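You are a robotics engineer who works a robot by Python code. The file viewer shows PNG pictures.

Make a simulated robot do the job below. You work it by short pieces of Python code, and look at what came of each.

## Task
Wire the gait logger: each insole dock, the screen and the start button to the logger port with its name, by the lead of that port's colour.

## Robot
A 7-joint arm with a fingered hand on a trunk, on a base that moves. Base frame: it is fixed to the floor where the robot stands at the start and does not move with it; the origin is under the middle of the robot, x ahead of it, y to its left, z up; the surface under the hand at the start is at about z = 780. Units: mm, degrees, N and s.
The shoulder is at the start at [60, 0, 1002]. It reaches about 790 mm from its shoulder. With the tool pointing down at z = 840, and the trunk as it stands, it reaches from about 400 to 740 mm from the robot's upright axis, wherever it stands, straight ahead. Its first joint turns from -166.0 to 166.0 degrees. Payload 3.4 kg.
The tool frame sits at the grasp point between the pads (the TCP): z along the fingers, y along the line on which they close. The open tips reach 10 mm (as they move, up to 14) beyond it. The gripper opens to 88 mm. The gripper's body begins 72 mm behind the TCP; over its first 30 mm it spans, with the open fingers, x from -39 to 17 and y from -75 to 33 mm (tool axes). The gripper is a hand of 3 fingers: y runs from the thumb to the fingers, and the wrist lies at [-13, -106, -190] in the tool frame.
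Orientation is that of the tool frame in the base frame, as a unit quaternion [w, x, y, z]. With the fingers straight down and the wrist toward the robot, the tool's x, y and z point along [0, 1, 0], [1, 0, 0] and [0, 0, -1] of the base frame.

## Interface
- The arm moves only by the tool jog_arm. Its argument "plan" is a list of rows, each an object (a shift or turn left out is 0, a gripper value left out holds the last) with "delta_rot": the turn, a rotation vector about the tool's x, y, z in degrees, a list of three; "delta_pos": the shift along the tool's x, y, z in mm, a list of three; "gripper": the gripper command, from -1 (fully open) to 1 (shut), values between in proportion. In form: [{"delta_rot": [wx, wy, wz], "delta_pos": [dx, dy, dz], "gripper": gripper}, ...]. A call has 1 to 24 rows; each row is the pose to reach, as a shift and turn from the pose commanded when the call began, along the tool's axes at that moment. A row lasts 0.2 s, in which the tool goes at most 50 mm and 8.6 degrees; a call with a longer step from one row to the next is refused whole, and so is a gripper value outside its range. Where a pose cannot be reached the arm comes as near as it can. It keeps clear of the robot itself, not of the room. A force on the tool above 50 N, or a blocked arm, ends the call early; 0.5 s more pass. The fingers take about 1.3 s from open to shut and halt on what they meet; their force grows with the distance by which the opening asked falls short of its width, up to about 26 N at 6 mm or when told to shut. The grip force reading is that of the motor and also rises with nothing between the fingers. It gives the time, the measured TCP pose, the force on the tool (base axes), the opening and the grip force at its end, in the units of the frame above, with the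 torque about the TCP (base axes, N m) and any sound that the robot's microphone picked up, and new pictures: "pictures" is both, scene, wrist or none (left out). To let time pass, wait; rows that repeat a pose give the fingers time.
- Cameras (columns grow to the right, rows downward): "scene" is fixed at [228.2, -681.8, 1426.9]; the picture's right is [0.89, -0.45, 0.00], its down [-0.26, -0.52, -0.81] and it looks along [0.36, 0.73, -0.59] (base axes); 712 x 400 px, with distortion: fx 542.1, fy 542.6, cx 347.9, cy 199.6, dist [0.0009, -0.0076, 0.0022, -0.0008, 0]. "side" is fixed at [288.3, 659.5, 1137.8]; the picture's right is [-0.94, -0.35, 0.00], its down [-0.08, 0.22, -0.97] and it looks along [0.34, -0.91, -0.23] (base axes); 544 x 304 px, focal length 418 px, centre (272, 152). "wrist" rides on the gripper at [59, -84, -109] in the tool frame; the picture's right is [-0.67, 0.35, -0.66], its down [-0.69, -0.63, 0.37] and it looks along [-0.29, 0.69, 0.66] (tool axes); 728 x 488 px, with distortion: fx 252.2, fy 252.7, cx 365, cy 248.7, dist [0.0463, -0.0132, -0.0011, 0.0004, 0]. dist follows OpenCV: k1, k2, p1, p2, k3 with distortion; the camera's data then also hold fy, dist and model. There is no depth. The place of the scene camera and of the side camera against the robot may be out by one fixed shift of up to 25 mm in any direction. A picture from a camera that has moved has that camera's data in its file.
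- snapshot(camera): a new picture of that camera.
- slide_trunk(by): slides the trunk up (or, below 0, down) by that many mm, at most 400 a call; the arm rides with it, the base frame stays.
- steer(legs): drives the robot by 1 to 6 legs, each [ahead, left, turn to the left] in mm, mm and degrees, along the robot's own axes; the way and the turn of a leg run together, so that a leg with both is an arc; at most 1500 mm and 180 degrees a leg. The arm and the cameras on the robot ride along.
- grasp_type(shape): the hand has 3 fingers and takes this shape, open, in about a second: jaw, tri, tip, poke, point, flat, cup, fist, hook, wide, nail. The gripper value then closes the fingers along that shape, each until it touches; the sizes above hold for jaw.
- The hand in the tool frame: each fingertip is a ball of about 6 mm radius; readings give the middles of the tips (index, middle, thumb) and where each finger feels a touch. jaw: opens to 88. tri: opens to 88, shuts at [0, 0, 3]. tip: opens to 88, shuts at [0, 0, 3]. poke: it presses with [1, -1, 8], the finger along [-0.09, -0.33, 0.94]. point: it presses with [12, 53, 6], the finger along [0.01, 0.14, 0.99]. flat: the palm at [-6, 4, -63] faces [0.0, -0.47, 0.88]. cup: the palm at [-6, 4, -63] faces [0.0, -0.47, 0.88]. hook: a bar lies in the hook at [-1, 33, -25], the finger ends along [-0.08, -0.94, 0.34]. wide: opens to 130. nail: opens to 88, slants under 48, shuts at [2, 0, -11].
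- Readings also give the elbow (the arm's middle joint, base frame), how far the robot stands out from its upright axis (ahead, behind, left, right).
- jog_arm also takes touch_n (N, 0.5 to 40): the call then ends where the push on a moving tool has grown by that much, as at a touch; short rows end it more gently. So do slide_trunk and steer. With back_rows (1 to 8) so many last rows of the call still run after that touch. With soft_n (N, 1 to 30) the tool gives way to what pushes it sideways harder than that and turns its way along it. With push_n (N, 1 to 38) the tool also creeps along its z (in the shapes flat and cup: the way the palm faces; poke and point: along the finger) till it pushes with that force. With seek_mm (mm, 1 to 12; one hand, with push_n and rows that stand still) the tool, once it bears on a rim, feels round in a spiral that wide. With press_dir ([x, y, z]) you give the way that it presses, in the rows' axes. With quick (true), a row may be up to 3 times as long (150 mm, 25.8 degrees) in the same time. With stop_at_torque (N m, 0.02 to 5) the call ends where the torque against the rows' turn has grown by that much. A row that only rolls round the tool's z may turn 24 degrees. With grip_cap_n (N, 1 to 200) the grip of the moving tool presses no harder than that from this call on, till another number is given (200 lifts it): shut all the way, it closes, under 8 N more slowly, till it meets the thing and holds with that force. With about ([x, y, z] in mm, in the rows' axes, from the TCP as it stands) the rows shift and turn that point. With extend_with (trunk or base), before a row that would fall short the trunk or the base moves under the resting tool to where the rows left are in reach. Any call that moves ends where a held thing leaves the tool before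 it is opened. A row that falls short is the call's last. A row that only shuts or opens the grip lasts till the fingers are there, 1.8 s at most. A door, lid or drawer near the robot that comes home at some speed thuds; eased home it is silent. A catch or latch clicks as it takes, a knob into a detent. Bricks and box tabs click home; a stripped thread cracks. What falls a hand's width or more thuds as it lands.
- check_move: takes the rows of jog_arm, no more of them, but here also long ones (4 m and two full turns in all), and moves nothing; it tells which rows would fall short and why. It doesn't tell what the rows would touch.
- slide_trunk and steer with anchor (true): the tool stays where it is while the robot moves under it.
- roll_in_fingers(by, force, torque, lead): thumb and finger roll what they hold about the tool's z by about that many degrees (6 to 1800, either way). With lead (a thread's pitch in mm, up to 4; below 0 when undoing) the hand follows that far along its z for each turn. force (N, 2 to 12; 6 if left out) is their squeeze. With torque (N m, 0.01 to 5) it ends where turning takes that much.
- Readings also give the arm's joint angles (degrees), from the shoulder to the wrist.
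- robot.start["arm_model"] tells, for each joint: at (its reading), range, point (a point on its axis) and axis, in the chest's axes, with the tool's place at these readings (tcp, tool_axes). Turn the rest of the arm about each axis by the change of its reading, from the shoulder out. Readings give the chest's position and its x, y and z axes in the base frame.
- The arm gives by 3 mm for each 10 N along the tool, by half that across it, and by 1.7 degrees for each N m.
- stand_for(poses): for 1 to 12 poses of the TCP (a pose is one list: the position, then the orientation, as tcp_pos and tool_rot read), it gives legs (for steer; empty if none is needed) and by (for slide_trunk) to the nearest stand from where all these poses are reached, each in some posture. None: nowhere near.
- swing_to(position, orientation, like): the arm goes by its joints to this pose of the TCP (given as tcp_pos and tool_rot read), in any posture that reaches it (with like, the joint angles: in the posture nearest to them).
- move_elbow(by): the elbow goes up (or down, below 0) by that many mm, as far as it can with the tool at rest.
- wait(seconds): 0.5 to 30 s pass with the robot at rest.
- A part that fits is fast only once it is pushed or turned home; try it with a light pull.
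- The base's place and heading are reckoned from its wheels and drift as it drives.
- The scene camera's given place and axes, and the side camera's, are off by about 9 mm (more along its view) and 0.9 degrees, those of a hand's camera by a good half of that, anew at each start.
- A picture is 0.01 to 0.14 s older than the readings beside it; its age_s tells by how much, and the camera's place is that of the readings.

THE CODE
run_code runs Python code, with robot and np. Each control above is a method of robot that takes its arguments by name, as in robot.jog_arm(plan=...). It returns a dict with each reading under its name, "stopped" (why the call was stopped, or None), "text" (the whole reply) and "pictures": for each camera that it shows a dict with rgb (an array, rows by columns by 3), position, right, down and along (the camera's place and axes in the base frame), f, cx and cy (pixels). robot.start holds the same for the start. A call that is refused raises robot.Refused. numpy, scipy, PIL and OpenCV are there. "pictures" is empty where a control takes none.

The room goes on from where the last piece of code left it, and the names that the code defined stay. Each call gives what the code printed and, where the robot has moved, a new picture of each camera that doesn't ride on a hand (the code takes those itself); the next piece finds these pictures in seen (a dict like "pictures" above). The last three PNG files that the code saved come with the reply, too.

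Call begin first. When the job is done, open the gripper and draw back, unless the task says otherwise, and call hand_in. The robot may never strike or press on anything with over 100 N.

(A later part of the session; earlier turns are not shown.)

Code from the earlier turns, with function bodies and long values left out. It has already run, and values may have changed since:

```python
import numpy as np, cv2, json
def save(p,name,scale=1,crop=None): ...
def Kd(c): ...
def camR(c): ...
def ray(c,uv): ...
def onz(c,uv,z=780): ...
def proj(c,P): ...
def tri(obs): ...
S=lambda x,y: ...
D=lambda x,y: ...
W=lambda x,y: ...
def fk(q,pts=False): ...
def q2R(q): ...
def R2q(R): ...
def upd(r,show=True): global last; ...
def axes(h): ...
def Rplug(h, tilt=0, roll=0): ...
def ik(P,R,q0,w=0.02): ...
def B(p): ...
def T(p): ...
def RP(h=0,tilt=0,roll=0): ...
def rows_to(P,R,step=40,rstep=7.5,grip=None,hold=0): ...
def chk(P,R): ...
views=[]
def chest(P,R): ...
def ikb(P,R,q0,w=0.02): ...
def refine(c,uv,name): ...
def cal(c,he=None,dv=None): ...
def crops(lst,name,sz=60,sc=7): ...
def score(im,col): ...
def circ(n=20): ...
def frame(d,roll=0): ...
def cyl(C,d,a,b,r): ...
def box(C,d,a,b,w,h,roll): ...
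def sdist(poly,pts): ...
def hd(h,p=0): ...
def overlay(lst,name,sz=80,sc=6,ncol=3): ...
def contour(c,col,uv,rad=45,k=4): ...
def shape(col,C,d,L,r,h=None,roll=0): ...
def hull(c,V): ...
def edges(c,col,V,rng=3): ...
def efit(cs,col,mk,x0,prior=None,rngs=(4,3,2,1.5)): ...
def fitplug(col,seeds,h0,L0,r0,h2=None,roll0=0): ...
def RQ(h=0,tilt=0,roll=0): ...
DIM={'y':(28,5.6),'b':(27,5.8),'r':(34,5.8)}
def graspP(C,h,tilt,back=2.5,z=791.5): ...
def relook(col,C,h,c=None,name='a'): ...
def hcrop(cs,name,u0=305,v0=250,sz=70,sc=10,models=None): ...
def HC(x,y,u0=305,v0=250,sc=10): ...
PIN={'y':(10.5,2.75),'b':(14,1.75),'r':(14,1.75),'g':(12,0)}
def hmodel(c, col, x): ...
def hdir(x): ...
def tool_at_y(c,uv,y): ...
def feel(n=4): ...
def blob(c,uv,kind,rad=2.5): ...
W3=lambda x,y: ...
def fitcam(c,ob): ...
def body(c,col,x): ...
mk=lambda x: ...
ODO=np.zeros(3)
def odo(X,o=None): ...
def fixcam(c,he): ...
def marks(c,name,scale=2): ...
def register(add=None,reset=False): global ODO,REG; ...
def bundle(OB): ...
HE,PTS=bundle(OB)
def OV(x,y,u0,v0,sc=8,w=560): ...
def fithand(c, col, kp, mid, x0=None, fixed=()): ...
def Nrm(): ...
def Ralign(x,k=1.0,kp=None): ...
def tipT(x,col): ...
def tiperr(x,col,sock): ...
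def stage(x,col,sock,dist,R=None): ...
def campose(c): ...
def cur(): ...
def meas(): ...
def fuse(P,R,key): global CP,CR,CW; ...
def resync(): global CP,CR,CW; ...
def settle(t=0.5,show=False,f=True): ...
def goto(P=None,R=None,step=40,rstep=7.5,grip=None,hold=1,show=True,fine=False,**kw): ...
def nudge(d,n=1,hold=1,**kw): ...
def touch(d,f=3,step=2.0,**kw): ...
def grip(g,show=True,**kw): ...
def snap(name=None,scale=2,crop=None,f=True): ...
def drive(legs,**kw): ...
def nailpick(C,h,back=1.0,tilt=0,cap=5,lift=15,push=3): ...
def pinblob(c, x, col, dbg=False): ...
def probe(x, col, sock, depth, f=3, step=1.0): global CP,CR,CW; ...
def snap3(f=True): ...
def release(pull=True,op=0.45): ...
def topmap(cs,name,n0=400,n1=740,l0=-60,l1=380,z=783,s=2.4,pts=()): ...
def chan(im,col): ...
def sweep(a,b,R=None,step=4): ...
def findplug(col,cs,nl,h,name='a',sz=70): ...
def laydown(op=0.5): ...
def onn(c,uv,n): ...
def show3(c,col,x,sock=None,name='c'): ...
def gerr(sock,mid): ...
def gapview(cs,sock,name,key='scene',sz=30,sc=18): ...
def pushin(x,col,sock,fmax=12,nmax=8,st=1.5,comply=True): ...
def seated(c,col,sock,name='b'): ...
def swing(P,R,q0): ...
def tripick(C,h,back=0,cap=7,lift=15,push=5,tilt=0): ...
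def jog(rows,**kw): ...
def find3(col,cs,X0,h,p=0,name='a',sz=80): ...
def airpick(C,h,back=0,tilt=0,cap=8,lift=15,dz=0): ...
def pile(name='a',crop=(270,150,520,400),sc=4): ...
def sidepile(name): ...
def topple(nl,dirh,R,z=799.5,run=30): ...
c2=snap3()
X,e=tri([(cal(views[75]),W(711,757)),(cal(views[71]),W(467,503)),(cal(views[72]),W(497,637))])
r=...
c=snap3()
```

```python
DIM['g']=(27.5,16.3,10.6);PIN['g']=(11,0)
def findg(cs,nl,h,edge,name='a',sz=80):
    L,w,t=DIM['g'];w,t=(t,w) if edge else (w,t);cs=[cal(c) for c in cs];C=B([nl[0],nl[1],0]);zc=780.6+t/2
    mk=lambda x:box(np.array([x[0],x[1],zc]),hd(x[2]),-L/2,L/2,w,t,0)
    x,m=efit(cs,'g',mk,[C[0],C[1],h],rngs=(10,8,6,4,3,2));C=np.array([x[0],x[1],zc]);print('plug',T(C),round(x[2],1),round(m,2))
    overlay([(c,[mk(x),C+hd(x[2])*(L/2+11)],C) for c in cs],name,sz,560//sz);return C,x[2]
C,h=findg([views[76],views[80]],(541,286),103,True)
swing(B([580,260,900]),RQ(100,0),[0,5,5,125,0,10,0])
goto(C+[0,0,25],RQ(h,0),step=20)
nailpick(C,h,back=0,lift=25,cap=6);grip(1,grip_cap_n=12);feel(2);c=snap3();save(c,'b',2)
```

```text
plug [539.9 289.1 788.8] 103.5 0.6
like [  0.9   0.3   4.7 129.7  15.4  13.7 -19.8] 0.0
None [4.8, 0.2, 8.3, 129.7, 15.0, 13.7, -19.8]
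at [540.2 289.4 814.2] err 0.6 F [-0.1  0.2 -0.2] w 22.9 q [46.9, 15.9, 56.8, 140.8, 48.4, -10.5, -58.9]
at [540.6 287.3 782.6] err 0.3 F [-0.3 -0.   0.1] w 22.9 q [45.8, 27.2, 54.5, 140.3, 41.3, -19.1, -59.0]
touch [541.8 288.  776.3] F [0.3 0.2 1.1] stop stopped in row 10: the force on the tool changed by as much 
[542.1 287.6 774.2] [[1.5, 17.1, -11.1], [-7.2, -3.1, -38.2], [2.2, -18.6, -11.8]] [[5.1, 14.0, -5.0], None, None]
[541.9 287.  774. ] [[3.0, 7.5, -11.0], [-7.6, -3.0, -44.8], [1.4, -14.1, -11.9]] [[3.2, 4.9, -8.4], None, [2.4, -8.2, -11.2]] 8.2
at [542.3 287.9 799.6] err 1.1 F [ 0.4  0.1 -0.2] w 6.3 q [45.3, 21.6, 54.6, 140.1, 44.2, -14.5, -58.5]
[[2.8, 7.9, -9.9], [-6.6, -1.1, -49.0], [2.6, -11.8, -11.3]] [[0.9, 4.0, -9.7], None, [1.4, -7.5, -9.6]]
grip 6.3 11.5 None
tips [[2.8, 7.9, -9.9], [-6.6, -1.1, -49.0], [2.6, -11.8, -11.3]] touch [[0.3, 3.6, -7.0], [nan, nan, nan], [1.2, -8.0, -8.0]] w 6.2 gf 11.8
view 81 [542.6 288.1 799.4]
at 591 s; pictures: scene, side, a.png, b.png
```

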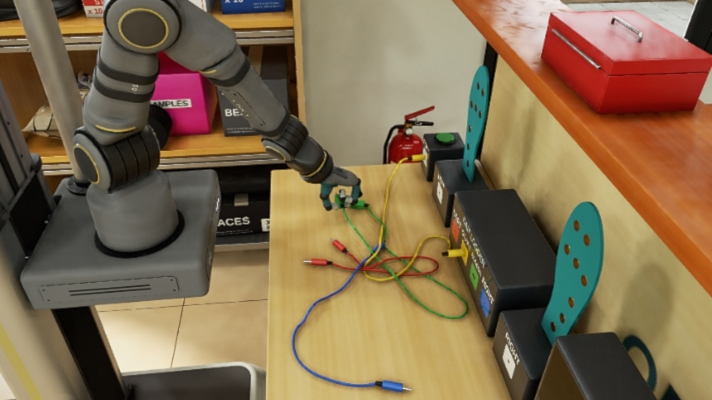

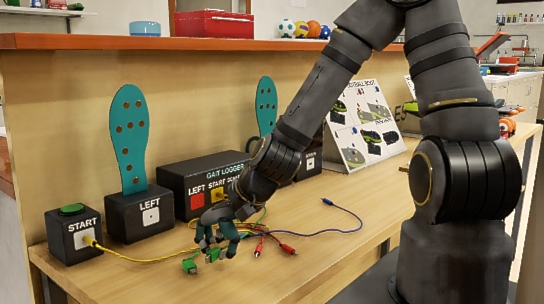

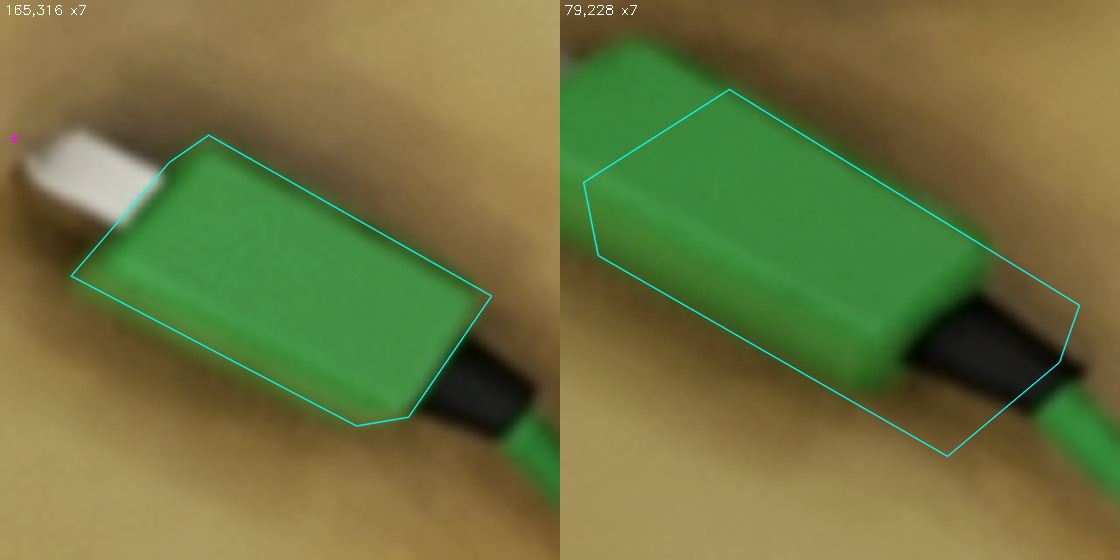

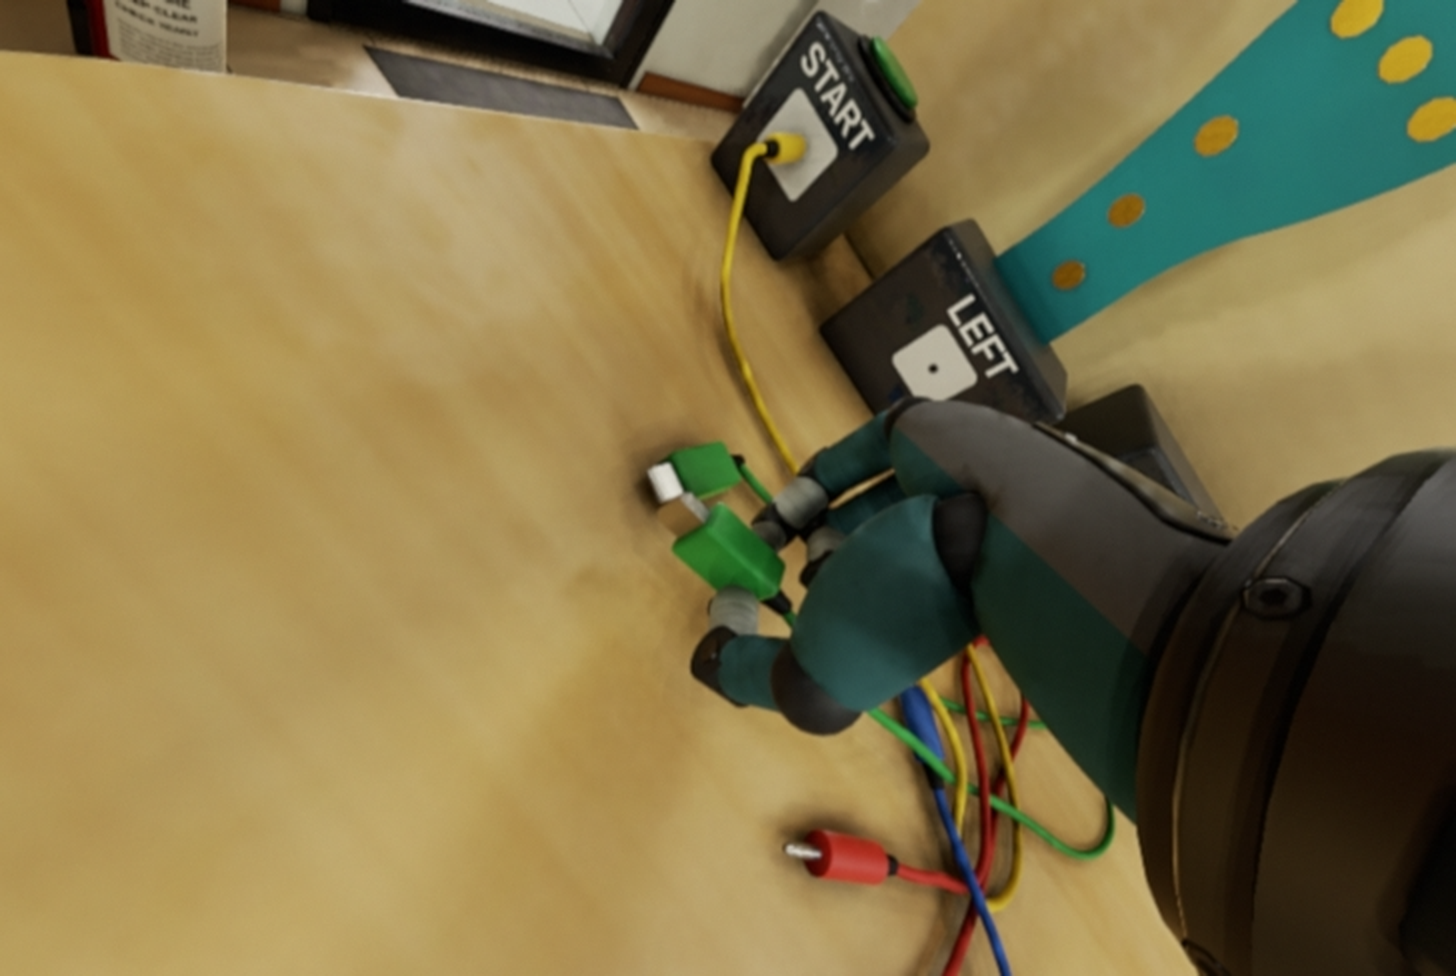

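```python
r=goto(B([580,275,850]),RQ(85,0),step=8,rstep=4,hold=0)
if not r['stopped']: r=goto(B([655,255,840]),RQ(55,0),step=8,rstep=4,hold=0)
if not r['stopped']: r=goto(B([665,275,795]),RQ(55,0),step=8,rstep=4)
c=snap3();save(c,'b',2);sidepile('a');pile('c')
```

```text
at [579.9 274.8 850.2] err 0.3 F [-0.1 -0.1 -0.1] w 6.1 q [27.9, 10.6, 40.8, 131.7, 101.9, -16.6, -92.1]
at [655.2 255.2 839.4] err 0.7 F [-0.2  0.2 -0.1] w 6.1 q [16.4, 30.8, 35.5, 108.7, 104.4, -44.6, -76.1]
at [664.6 274.9 795.1] err 0.4 F [-0.3  0.  -0.2] w 5.6 q [10.8, 39.2, 32.2, 105.0, 97.5, -45.4, -68.6]
view 82 [664.3 274.4 795.4]
at 600 s; pictures: scene, side, b.png, a.png, c.png
```

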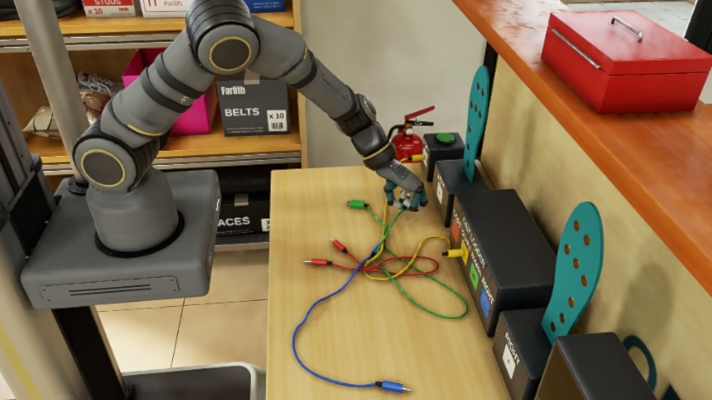

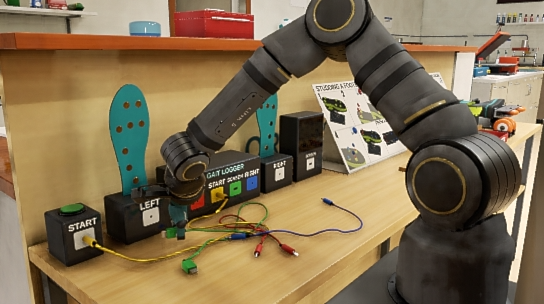

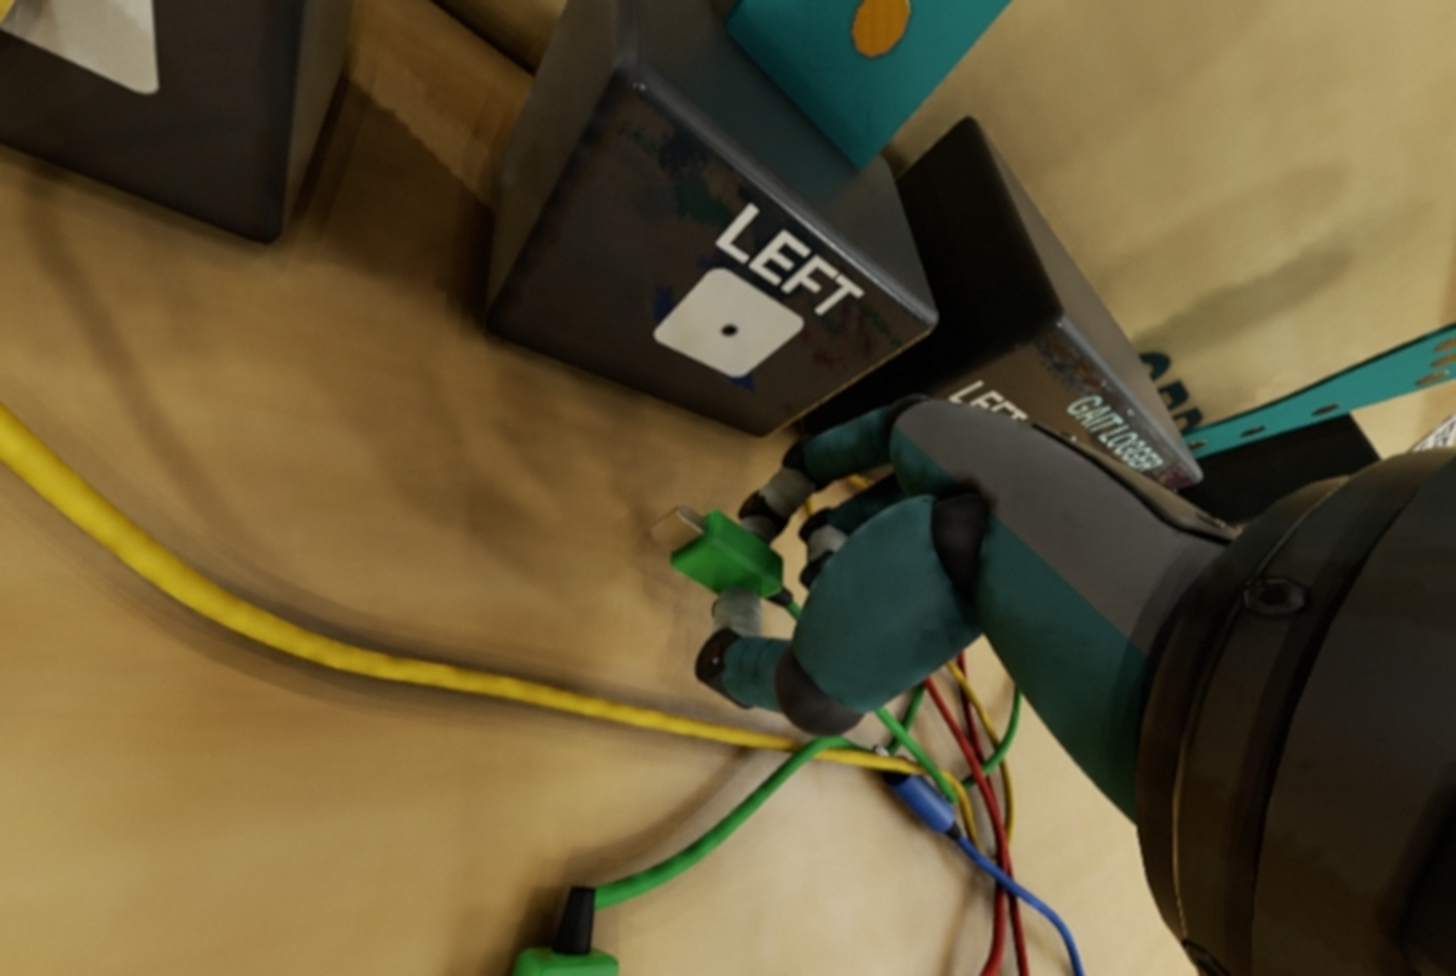

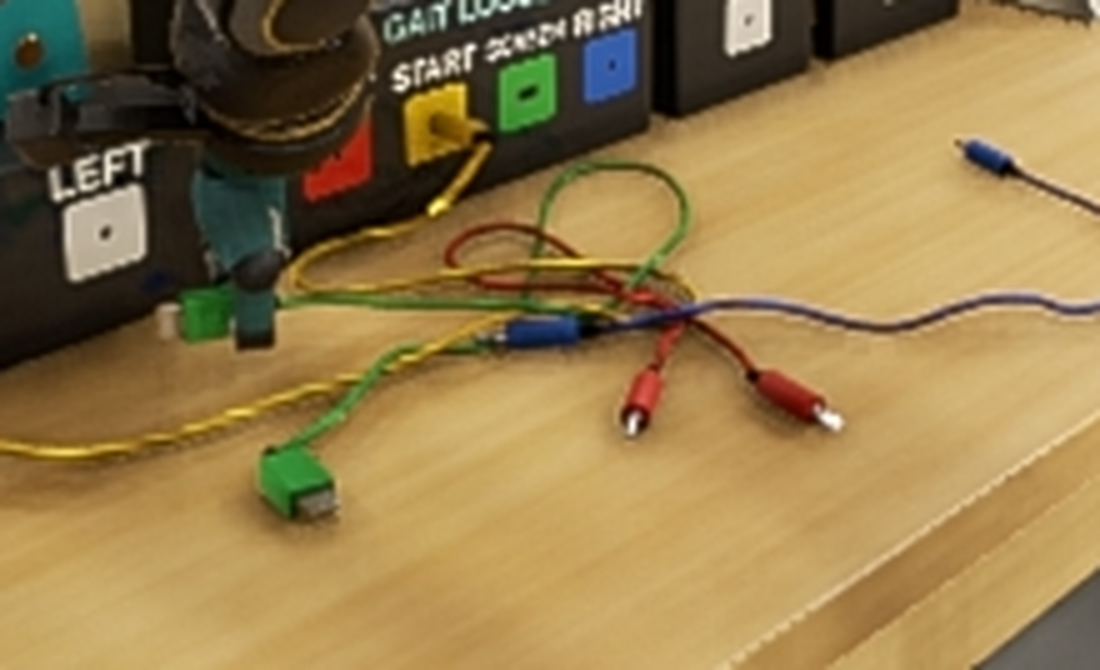

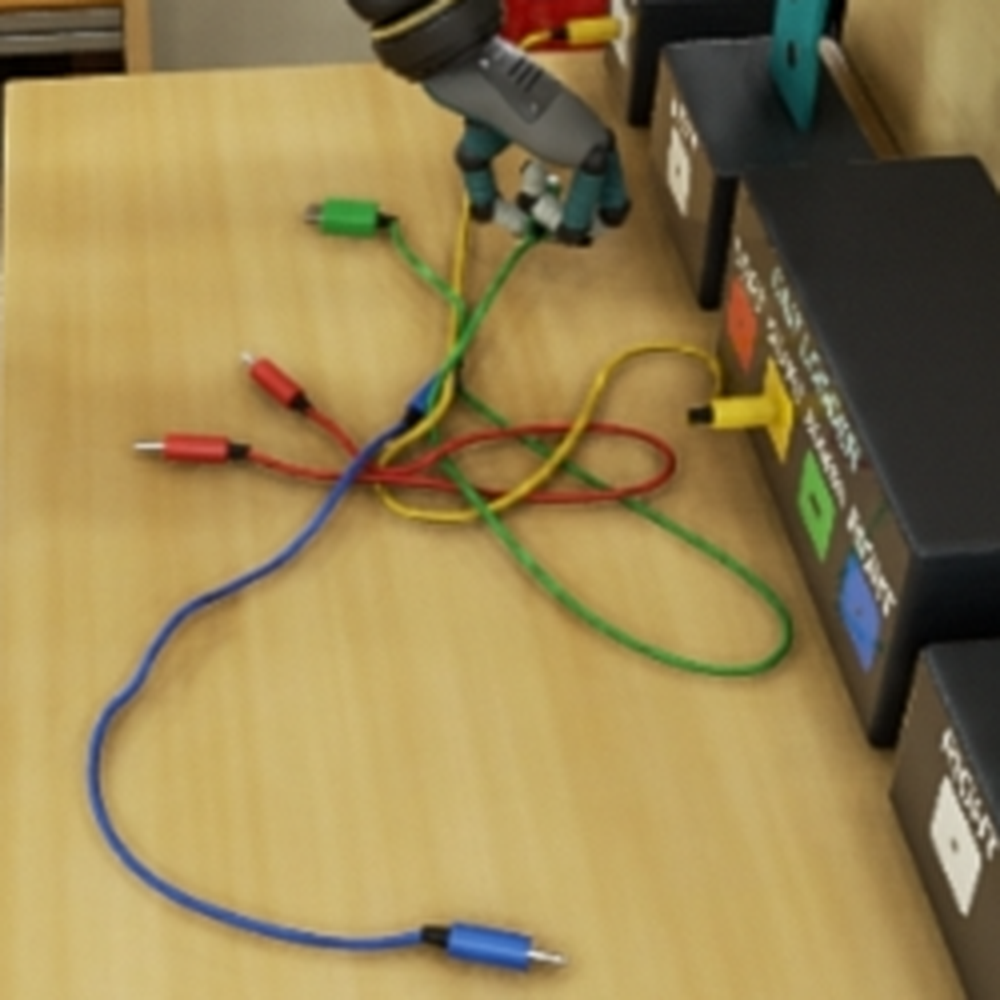

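```python
laydown()
goto(B([590,230,930]),RQ(90,0))
swing(B([570,180,950]),RQ(90,0),[0,0,0,125,0,25,0])
drive([[0,-165,0]])
goto(B([620,-60,870]),RQ(80,0));c1=snap3();marks(c1,'a')
goto(B([620,-130,860]),RQ(45,0));c2=snap3();marks(c2,'b')
```

```text
touch [664.8 274.4 779.6] F [-0.4  0.   0.2] stop None
grip 23.0 0.1 None
at [590.4 230.2 930.6] err 0.7 F [-0.3  0.1 -0.3] w 22.9 q [87.2, 30.6, 100.0, 126.0, 114.0, -35.7, -127.4]
like [ -0.1  -8.   -8.2 127.9   9.4  23.6 -15.5] 0.0
None [5.2, -7.8, -3.5, 127.9, 11.4, 23.6, -17.7]
None [134.2, -3.5, -20.7] [ 123.3   48.5 1002.7] [499.0, 277.0, 269.0, 277.0]
at [620.  -60.7 869.7] err 0.7 F [ 0.2  0.3 -0. ] w 22.9 q [13.3, 14.0, -4.8, 119.3, 29.4, 11.3, -34.4]
view 83 [620.2 -60.8 869.6]
{'Lblu': [629.0, 340.0], 'Lgrn': [513.0, 240.0], 'Lyel': [365.0, 110.0], 'R1': [897.0, 360.0], 'R2': [967.0, 341.0], 'R3': [1053.0, 304.0], 'R4': [1159.0, 123.0], 'R5': [1188.0, 183.0], 'R6': [1194.0, 244.0], 'R8': [1356.0, 94.0], 'RIGHT': [789.0, 478.0], 'SCREEN': [937.0, 604.0]}
at [ 619.7 -129.6  860.4] err 0.7 F [-0.2 -0.1  0.1] w 22.9 q [-26.5, 28.1, -51.0, 113.8, 15.5, 14.8, 16.7]
view 84 [ 619.2 -129.3  860.4]
{'Lblu': [133.0, 201.0], 'R1': [636.0, 86.0], 'R2': [722.0, 16.0], 'RIGHT': [569.0, 330.0], 'SCREEN': [799.0, 396.0]}
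at 622 s; pictures: scene, side, a.png, b.png
```

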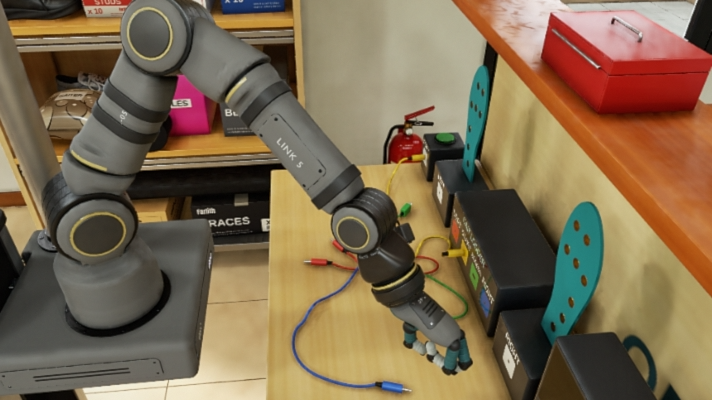

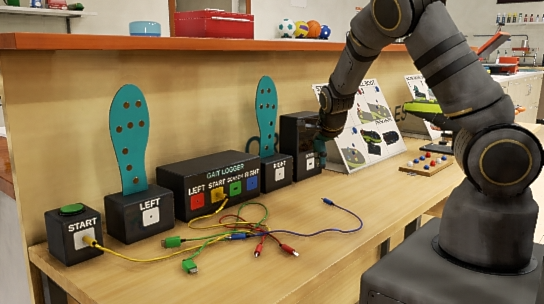

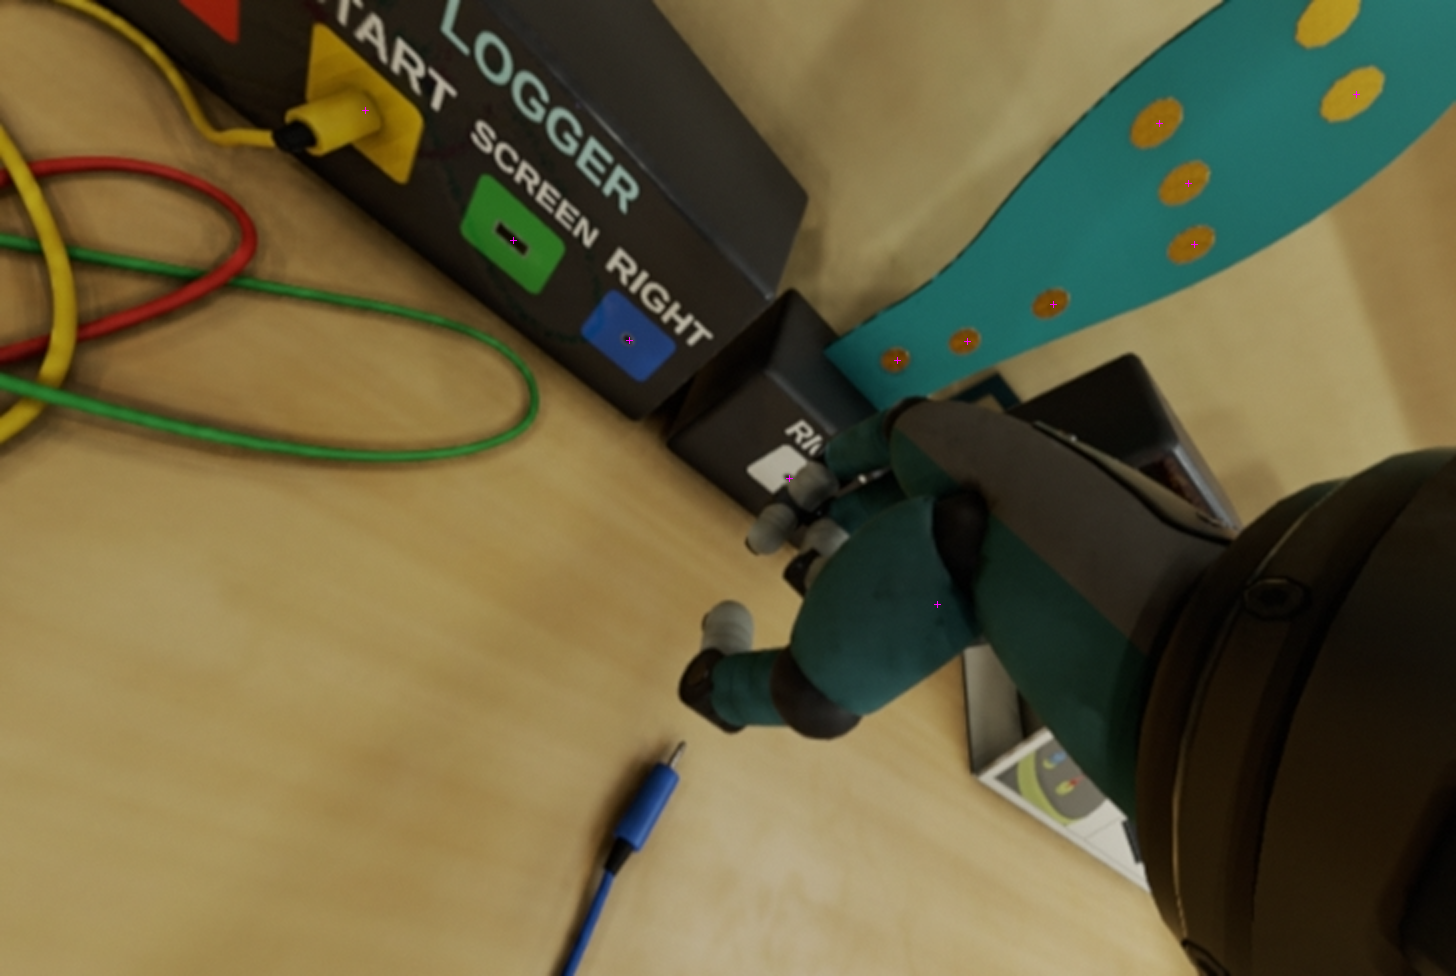

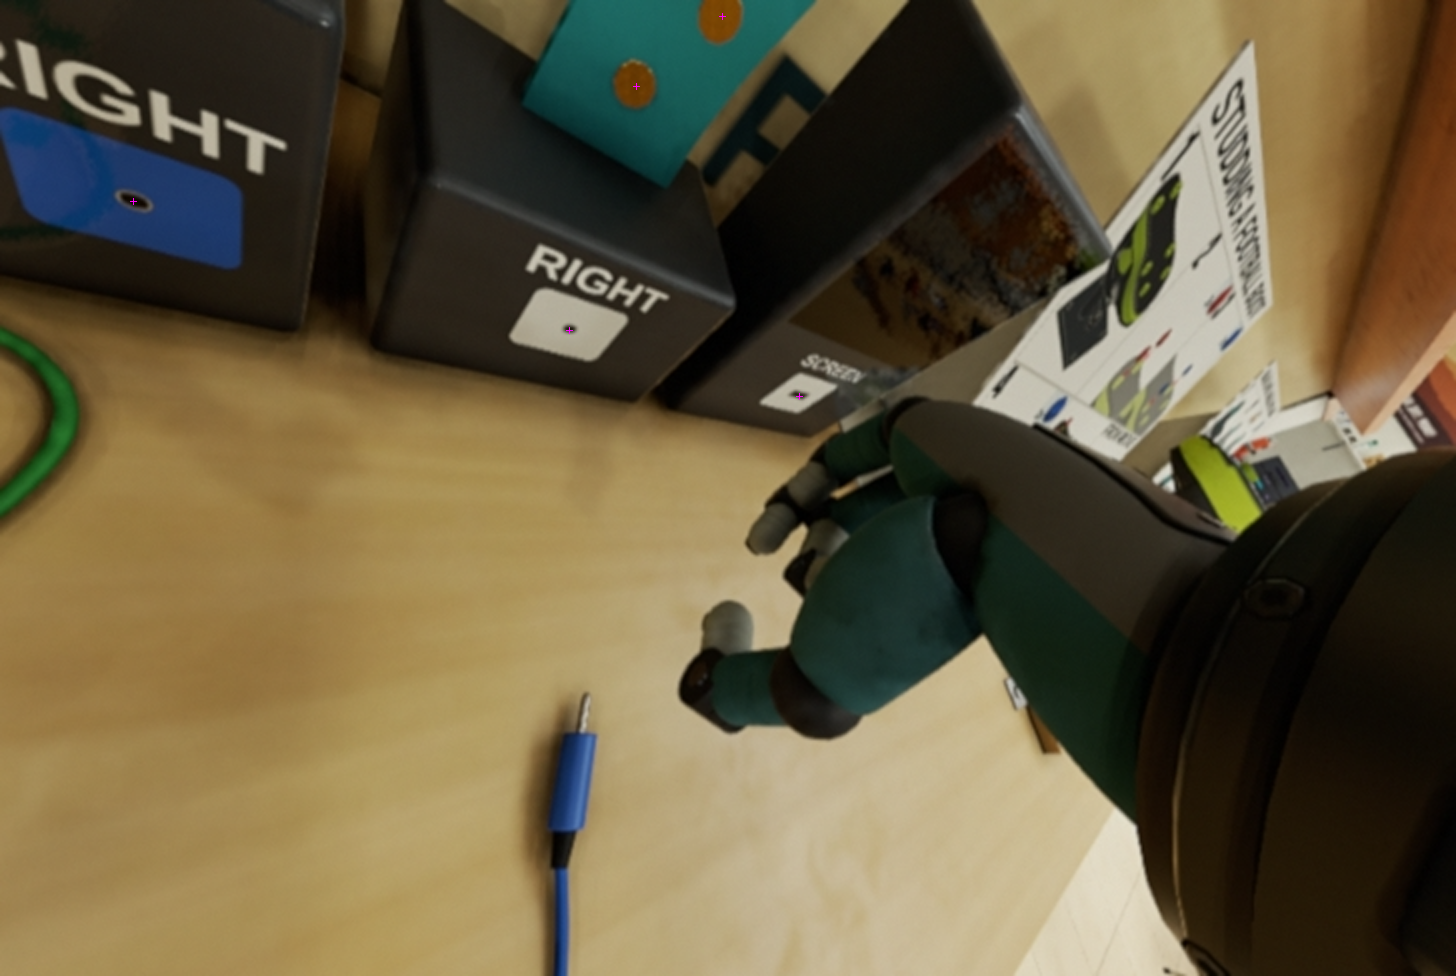

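```python
import inspect
register((83,dict(Lgrn=(511,238),Lblu=(628,339),R1=(895,360),R2=(964,341),R3=(1051,303))),True); register((84,dict(Lblu=(134,201),RIGHT=(570,329),R1=(635,85))))
print(ODO if 'ODO' in globals() else None)
print({k:np.round(T(v),1) for k,v in PTS.items()})
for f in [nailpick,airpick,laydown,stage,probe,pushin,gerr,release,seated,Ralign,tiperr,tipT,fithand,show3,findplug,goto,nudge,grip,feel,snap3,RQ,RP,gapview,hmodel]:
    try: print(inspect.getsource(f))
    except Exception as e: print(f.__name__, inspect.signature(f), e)
```

```text
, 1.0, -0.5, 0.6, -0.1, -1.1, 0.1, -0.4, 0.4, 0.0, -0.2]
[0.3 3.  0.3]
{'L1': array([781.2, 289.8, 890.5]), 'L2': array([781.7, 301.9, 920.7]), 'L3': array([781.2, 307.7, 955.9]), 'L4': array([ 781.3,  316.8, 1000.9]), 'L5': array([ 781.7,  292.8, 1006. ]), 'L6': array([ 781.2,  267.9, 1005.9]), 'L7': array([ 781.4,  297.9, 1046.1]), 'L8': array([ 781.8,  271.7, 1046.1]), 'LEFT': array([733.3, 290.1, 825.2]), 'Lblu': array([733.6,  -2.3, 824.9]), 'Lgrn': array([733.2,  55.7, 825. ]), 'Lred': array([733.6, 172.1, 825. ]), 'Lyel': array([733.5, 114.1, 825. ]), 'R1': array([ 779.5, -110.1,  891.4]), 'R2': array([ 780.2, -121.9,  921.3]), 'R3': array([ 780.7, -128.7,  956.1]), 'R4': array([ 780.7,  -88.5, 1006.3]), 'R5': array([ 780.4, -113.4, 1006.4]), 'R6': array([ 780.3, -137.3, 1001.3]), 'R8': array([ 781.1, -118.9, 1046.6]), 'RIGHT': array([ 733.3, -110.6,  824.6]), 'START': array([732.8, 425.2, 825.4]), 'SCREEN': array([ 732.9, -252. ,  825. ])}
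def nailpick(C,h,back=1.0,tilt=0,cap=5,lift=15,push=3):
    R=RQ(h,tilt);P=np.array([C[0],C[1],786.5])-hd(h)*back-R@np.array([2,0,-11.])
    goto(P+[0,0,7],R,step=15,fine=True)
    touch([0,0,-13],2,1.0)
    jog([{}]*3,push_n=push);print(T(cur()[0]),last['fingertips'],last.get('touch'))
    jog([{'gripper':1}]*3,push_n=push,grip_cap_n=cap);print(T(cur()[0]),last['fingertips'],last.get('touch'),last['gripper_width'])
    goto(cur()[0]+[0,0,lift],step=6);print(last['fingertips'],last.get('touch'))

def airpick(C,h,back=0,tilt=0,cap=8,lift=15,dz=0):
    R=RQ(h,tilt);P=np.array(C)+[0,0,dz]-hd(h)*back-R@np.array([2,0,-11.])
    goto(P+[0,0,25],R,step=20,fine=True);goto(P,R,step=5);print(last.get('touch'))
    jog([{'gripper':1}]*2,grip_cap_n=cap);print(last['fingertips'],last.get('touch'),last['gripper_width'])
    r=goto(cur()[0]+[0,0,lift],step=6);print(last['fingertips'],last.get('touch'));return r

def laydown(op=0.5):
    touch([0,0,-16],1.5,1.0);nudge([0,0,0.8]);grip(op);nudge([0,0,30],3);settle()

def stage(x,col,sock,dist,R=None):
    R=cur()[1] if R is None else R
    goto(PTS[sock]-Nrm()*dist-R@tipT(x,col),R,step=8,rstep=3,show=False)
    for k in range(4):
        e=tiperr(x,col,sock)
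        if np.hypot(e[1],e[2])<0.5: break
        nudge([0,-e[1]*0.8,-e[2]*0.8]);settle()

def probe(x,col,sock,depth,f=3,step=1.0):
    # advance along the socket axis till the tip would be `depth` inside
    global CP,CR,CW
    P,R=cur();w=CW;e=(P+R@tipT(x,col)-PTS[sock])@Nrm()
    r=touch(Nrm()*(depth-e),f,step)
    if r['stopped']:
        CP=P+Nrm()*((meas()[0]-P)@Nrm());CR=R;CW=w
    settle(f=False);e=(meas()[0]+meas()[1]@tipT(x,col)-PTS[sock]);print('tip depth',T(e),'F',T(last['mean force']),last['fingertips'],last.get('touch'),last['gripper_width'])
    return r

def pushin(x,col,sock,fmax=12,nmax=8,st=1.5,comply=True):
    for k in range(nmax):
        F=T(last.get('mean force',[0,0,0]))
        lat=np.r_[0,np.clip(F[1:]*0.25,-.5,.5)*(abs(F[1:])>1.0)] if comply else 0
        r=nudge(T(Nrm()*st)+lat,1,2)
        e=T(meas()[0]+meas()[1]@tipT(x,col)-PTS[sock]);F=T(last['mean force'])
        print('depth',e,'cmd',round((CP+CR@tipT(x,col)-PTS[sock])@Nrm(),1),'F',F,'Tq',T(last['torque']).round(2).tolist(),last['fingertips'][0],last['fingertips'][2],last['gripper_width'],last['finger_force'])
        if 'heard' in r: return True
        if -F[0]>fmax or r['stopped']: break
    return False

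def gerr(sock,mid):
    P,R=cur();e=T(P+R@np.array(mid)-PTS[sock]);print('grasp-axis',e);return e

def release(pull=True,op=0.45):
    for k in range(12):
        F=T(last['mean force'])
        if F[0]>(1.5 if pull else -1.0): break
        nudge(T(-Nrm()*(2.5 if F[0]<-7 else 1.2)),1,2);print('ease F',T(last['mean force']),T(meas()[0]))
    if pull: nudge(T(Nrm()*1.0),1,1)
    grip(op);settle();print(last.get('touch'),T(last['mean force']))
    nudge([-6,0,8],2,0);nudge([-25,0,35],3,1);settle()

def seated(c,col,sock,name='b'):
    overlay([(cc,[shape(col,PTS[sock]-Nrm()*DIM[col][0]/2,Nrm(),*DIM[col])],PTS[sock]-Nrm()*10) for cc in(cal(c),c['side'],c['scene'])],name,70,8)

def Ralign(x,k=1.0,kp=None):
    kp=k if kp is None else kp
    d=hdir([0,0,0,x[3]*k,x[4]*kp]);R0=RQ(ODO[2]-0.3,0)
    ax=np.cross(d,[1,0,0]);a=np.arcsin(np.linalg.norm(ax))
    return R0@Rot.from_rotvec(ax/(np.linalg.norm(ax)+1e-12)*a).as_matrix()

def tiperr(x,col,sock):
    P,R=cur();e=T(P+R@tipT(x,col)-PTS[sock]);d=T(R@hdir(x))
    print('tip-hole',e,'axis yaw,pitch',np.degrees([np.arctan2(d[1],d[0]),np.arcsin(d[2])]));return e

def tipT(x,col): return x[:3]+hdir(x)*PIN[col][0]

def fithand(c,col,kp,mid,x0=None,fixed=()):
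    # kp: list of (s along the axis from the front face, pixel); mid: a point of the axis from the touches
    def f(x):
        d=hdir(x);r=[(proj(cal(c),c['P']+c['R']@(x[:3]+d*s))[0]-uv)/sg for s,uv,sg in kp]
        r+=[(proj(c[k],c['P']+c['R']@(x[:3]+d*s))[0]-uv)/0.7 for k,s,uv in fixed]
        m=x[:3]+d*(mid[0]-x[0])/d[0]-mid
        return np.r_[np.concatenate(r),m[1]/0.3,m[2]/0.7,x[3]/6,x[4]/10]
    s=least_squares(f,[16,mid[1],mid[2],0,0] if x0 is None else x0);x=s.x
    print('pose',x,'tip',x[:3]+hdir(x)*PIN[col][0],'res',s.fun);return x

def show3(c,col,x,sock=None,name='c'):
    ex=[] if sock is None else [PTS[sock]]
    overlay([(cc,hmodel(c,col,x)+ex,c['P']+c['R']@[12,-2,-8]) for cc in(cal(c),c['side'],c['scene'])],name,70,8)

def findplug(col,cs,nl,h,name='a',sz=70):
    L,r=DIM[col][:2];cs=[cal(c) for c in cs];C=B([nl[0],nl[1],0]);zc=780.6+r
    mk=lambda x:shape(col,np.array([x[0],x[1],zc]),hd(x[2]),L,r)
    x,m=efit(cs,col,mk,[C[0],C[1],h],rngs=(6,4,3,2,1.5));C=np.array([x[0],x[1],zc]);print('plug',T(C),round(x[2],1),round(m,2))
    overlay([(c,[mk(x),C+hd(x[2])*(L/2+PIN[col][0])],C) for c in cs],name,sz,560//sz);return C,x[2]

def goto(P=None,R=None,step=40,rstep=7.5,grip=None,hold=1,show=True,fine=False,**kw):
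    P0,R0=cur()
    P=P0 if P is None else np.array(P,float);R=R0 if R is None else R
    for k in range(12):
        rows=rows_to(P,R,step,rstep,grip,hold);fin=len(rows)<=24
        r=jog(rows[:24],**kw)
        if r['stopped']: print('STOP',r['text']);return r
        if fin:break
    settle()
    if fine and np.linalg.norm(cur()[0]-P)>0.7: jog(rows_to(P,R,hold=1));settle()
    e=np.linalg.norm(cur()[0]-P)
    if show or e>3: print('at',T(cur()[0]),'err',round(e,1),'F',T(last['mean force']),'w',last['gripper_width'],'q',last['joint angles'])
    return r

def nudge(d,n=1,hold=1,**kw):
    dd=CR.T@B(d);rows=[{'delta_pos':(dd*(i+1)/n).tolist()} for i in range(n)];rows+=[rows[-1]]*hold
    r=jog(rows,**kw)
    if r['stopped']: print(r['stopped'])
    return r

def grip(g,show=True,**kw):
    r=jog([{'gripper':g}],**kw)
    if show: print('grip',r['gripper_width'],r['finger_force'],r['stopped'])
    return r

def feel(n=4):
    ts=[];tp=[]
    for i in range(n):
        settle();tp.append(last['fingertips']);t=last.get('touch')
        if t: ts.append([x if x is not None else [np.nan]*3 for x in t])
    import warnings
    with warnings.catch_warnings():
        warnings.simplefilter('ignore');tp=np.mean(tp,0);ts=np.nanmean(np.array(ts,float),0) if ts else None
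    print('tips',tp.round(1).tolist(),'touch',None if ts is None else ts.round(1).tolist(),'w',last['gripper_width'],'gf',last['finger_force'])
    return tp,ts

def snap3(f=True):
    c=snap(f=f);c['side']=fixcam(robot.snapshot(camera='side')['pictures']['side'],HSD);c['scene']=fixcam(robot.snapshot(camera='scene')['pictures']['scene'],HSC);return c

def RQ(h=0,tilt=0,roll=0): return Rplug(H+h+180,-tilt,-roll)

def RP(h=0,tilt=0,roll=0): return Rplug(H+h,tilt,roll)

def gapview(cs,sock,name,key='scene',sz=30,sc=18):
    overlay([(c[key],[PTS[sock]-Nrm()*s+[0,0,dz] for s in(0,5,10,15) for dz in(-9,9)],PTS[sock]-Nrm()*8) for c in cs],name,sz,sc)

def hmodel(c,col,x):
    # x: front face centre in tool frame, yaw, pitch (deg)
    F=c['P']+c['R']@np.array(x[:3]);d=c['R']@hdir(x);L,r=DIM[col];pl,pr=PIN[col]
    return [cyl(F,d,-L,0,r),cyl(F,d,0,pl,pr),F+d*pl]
at 622 s; pictures: none, as the robot has not moved
```

```python
C,h=findplug('b',[views[83],views[84]],(570,-118),-20,'a')
save(views[84],'b')
```

```text
plug [ 572.2 -112.1  786.4] -16.6 0.45
at 622 s; pictures: a.png, b.png
```

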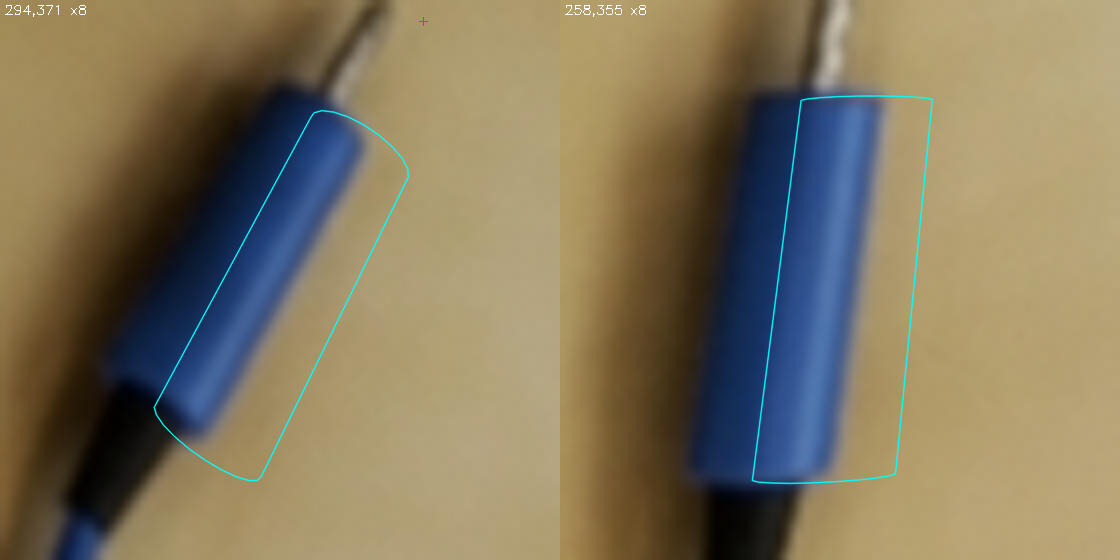

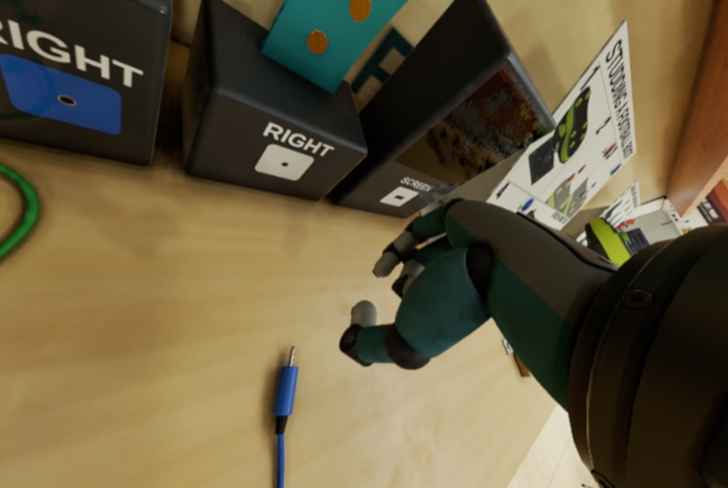

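```python
C,h=findplug('b',[views[83],views[84]],(572,-107),-16,'a')
C,h=findplug('b',[views[83],views[84]],T(C)[:2],h,'a')
overlay([(cal(views[i]),[PTS['SCREEN']],PTS['SCREEN']) for i in (83,84)],'b',70,8)
pile('c',(200,100,620,400),3)
```

```text
plug [ 573.8 -106.8  786.4] -19.6 0.52
plug [ 573.8 -106.8  786.4] -19.4 0.5
at 622 s; pictures: a.png, b.png, c.png
```

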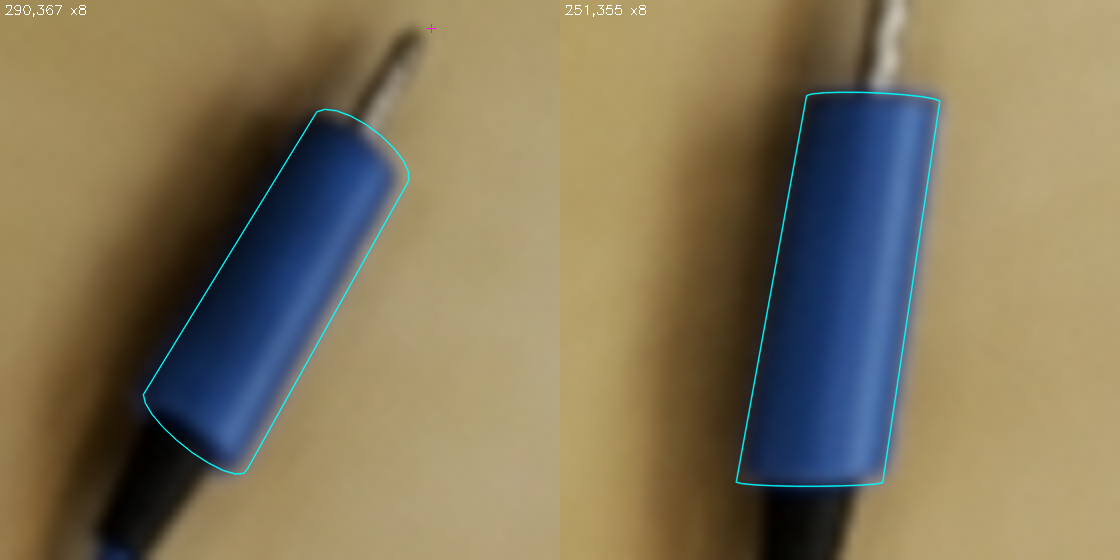

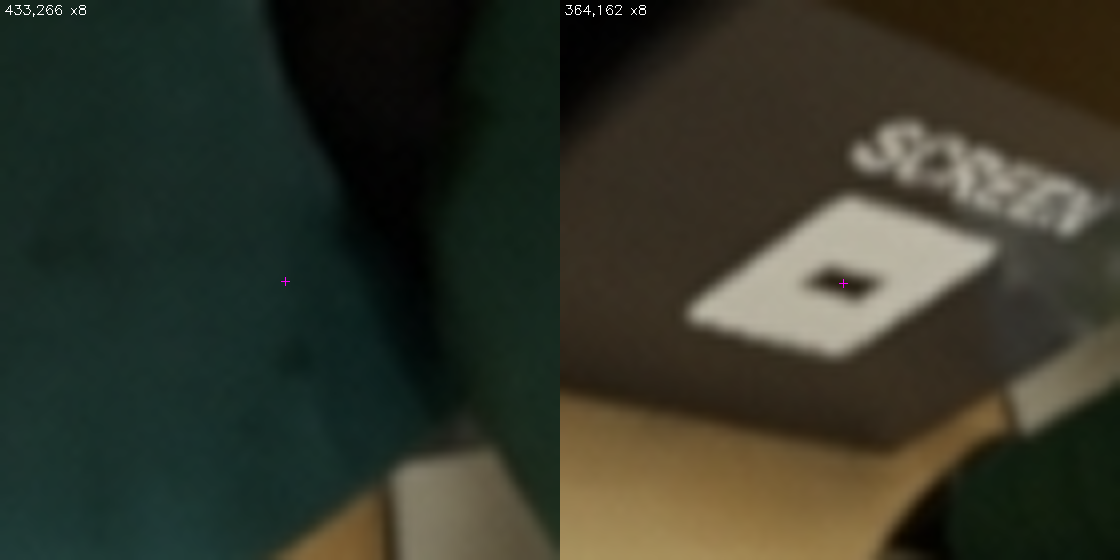

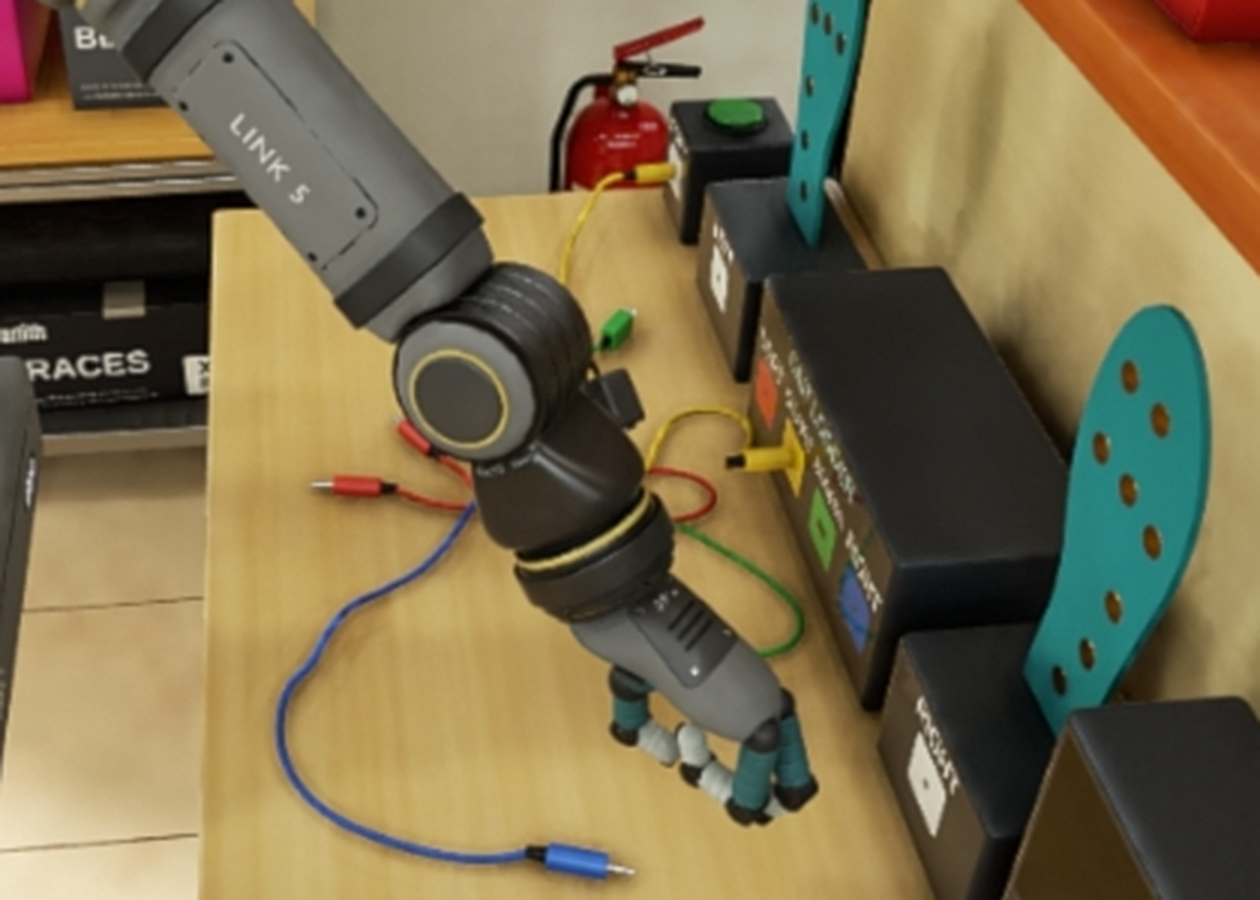

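```python
DIM['b']=(28,5.5)
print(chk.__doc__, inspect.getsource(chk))
goto(B([T(C)[0],T(C)[1],840]),RQ(h,12),grip=0.52)
nailpick(C,h,back=4,tilt=12,cap=5,lift=15)
grip(1,grip_cap_n=13)
feel(3)
c=snap('a',2)
```

```text
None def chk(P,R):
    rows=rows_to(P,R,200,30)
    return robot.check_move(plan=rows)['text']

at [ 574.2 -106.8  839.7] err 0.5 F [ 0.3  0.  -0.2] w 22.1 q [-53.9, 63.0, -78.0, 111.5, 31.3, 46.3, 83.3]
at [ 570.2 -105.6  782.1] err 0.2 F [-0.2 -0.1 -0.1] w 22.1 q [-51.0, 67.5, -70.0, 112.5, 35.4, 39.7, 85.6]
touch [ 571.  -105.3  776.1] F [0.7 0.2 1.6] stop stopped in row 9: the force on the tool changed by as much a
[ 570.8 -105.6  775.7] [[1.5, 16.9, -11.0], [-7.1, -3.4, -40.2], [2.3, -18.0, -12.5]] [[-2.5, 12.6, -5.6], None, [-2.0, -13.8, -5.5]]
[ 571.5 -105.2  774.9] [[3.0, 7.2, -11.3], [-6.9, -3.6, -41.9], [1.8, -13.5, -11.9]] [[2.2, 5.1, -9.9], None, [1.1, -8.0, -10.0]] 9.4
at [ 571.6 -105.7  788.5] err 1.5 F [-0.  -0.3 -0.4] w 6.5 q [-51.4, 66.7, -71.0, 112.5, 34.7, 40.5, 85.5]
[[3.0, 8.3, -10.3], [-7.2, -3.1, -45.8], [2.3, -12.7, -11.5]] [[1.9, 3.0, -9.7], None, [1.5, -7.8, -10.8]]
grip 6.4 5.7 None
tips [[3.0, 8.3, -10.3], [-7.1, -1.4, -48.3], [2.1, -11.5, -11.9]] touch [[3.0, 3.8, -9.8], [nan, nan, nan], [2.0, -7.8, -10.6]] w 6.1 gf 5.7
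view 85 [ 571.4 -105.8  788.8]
at 635 s; pictures: scene, side, a.png
```

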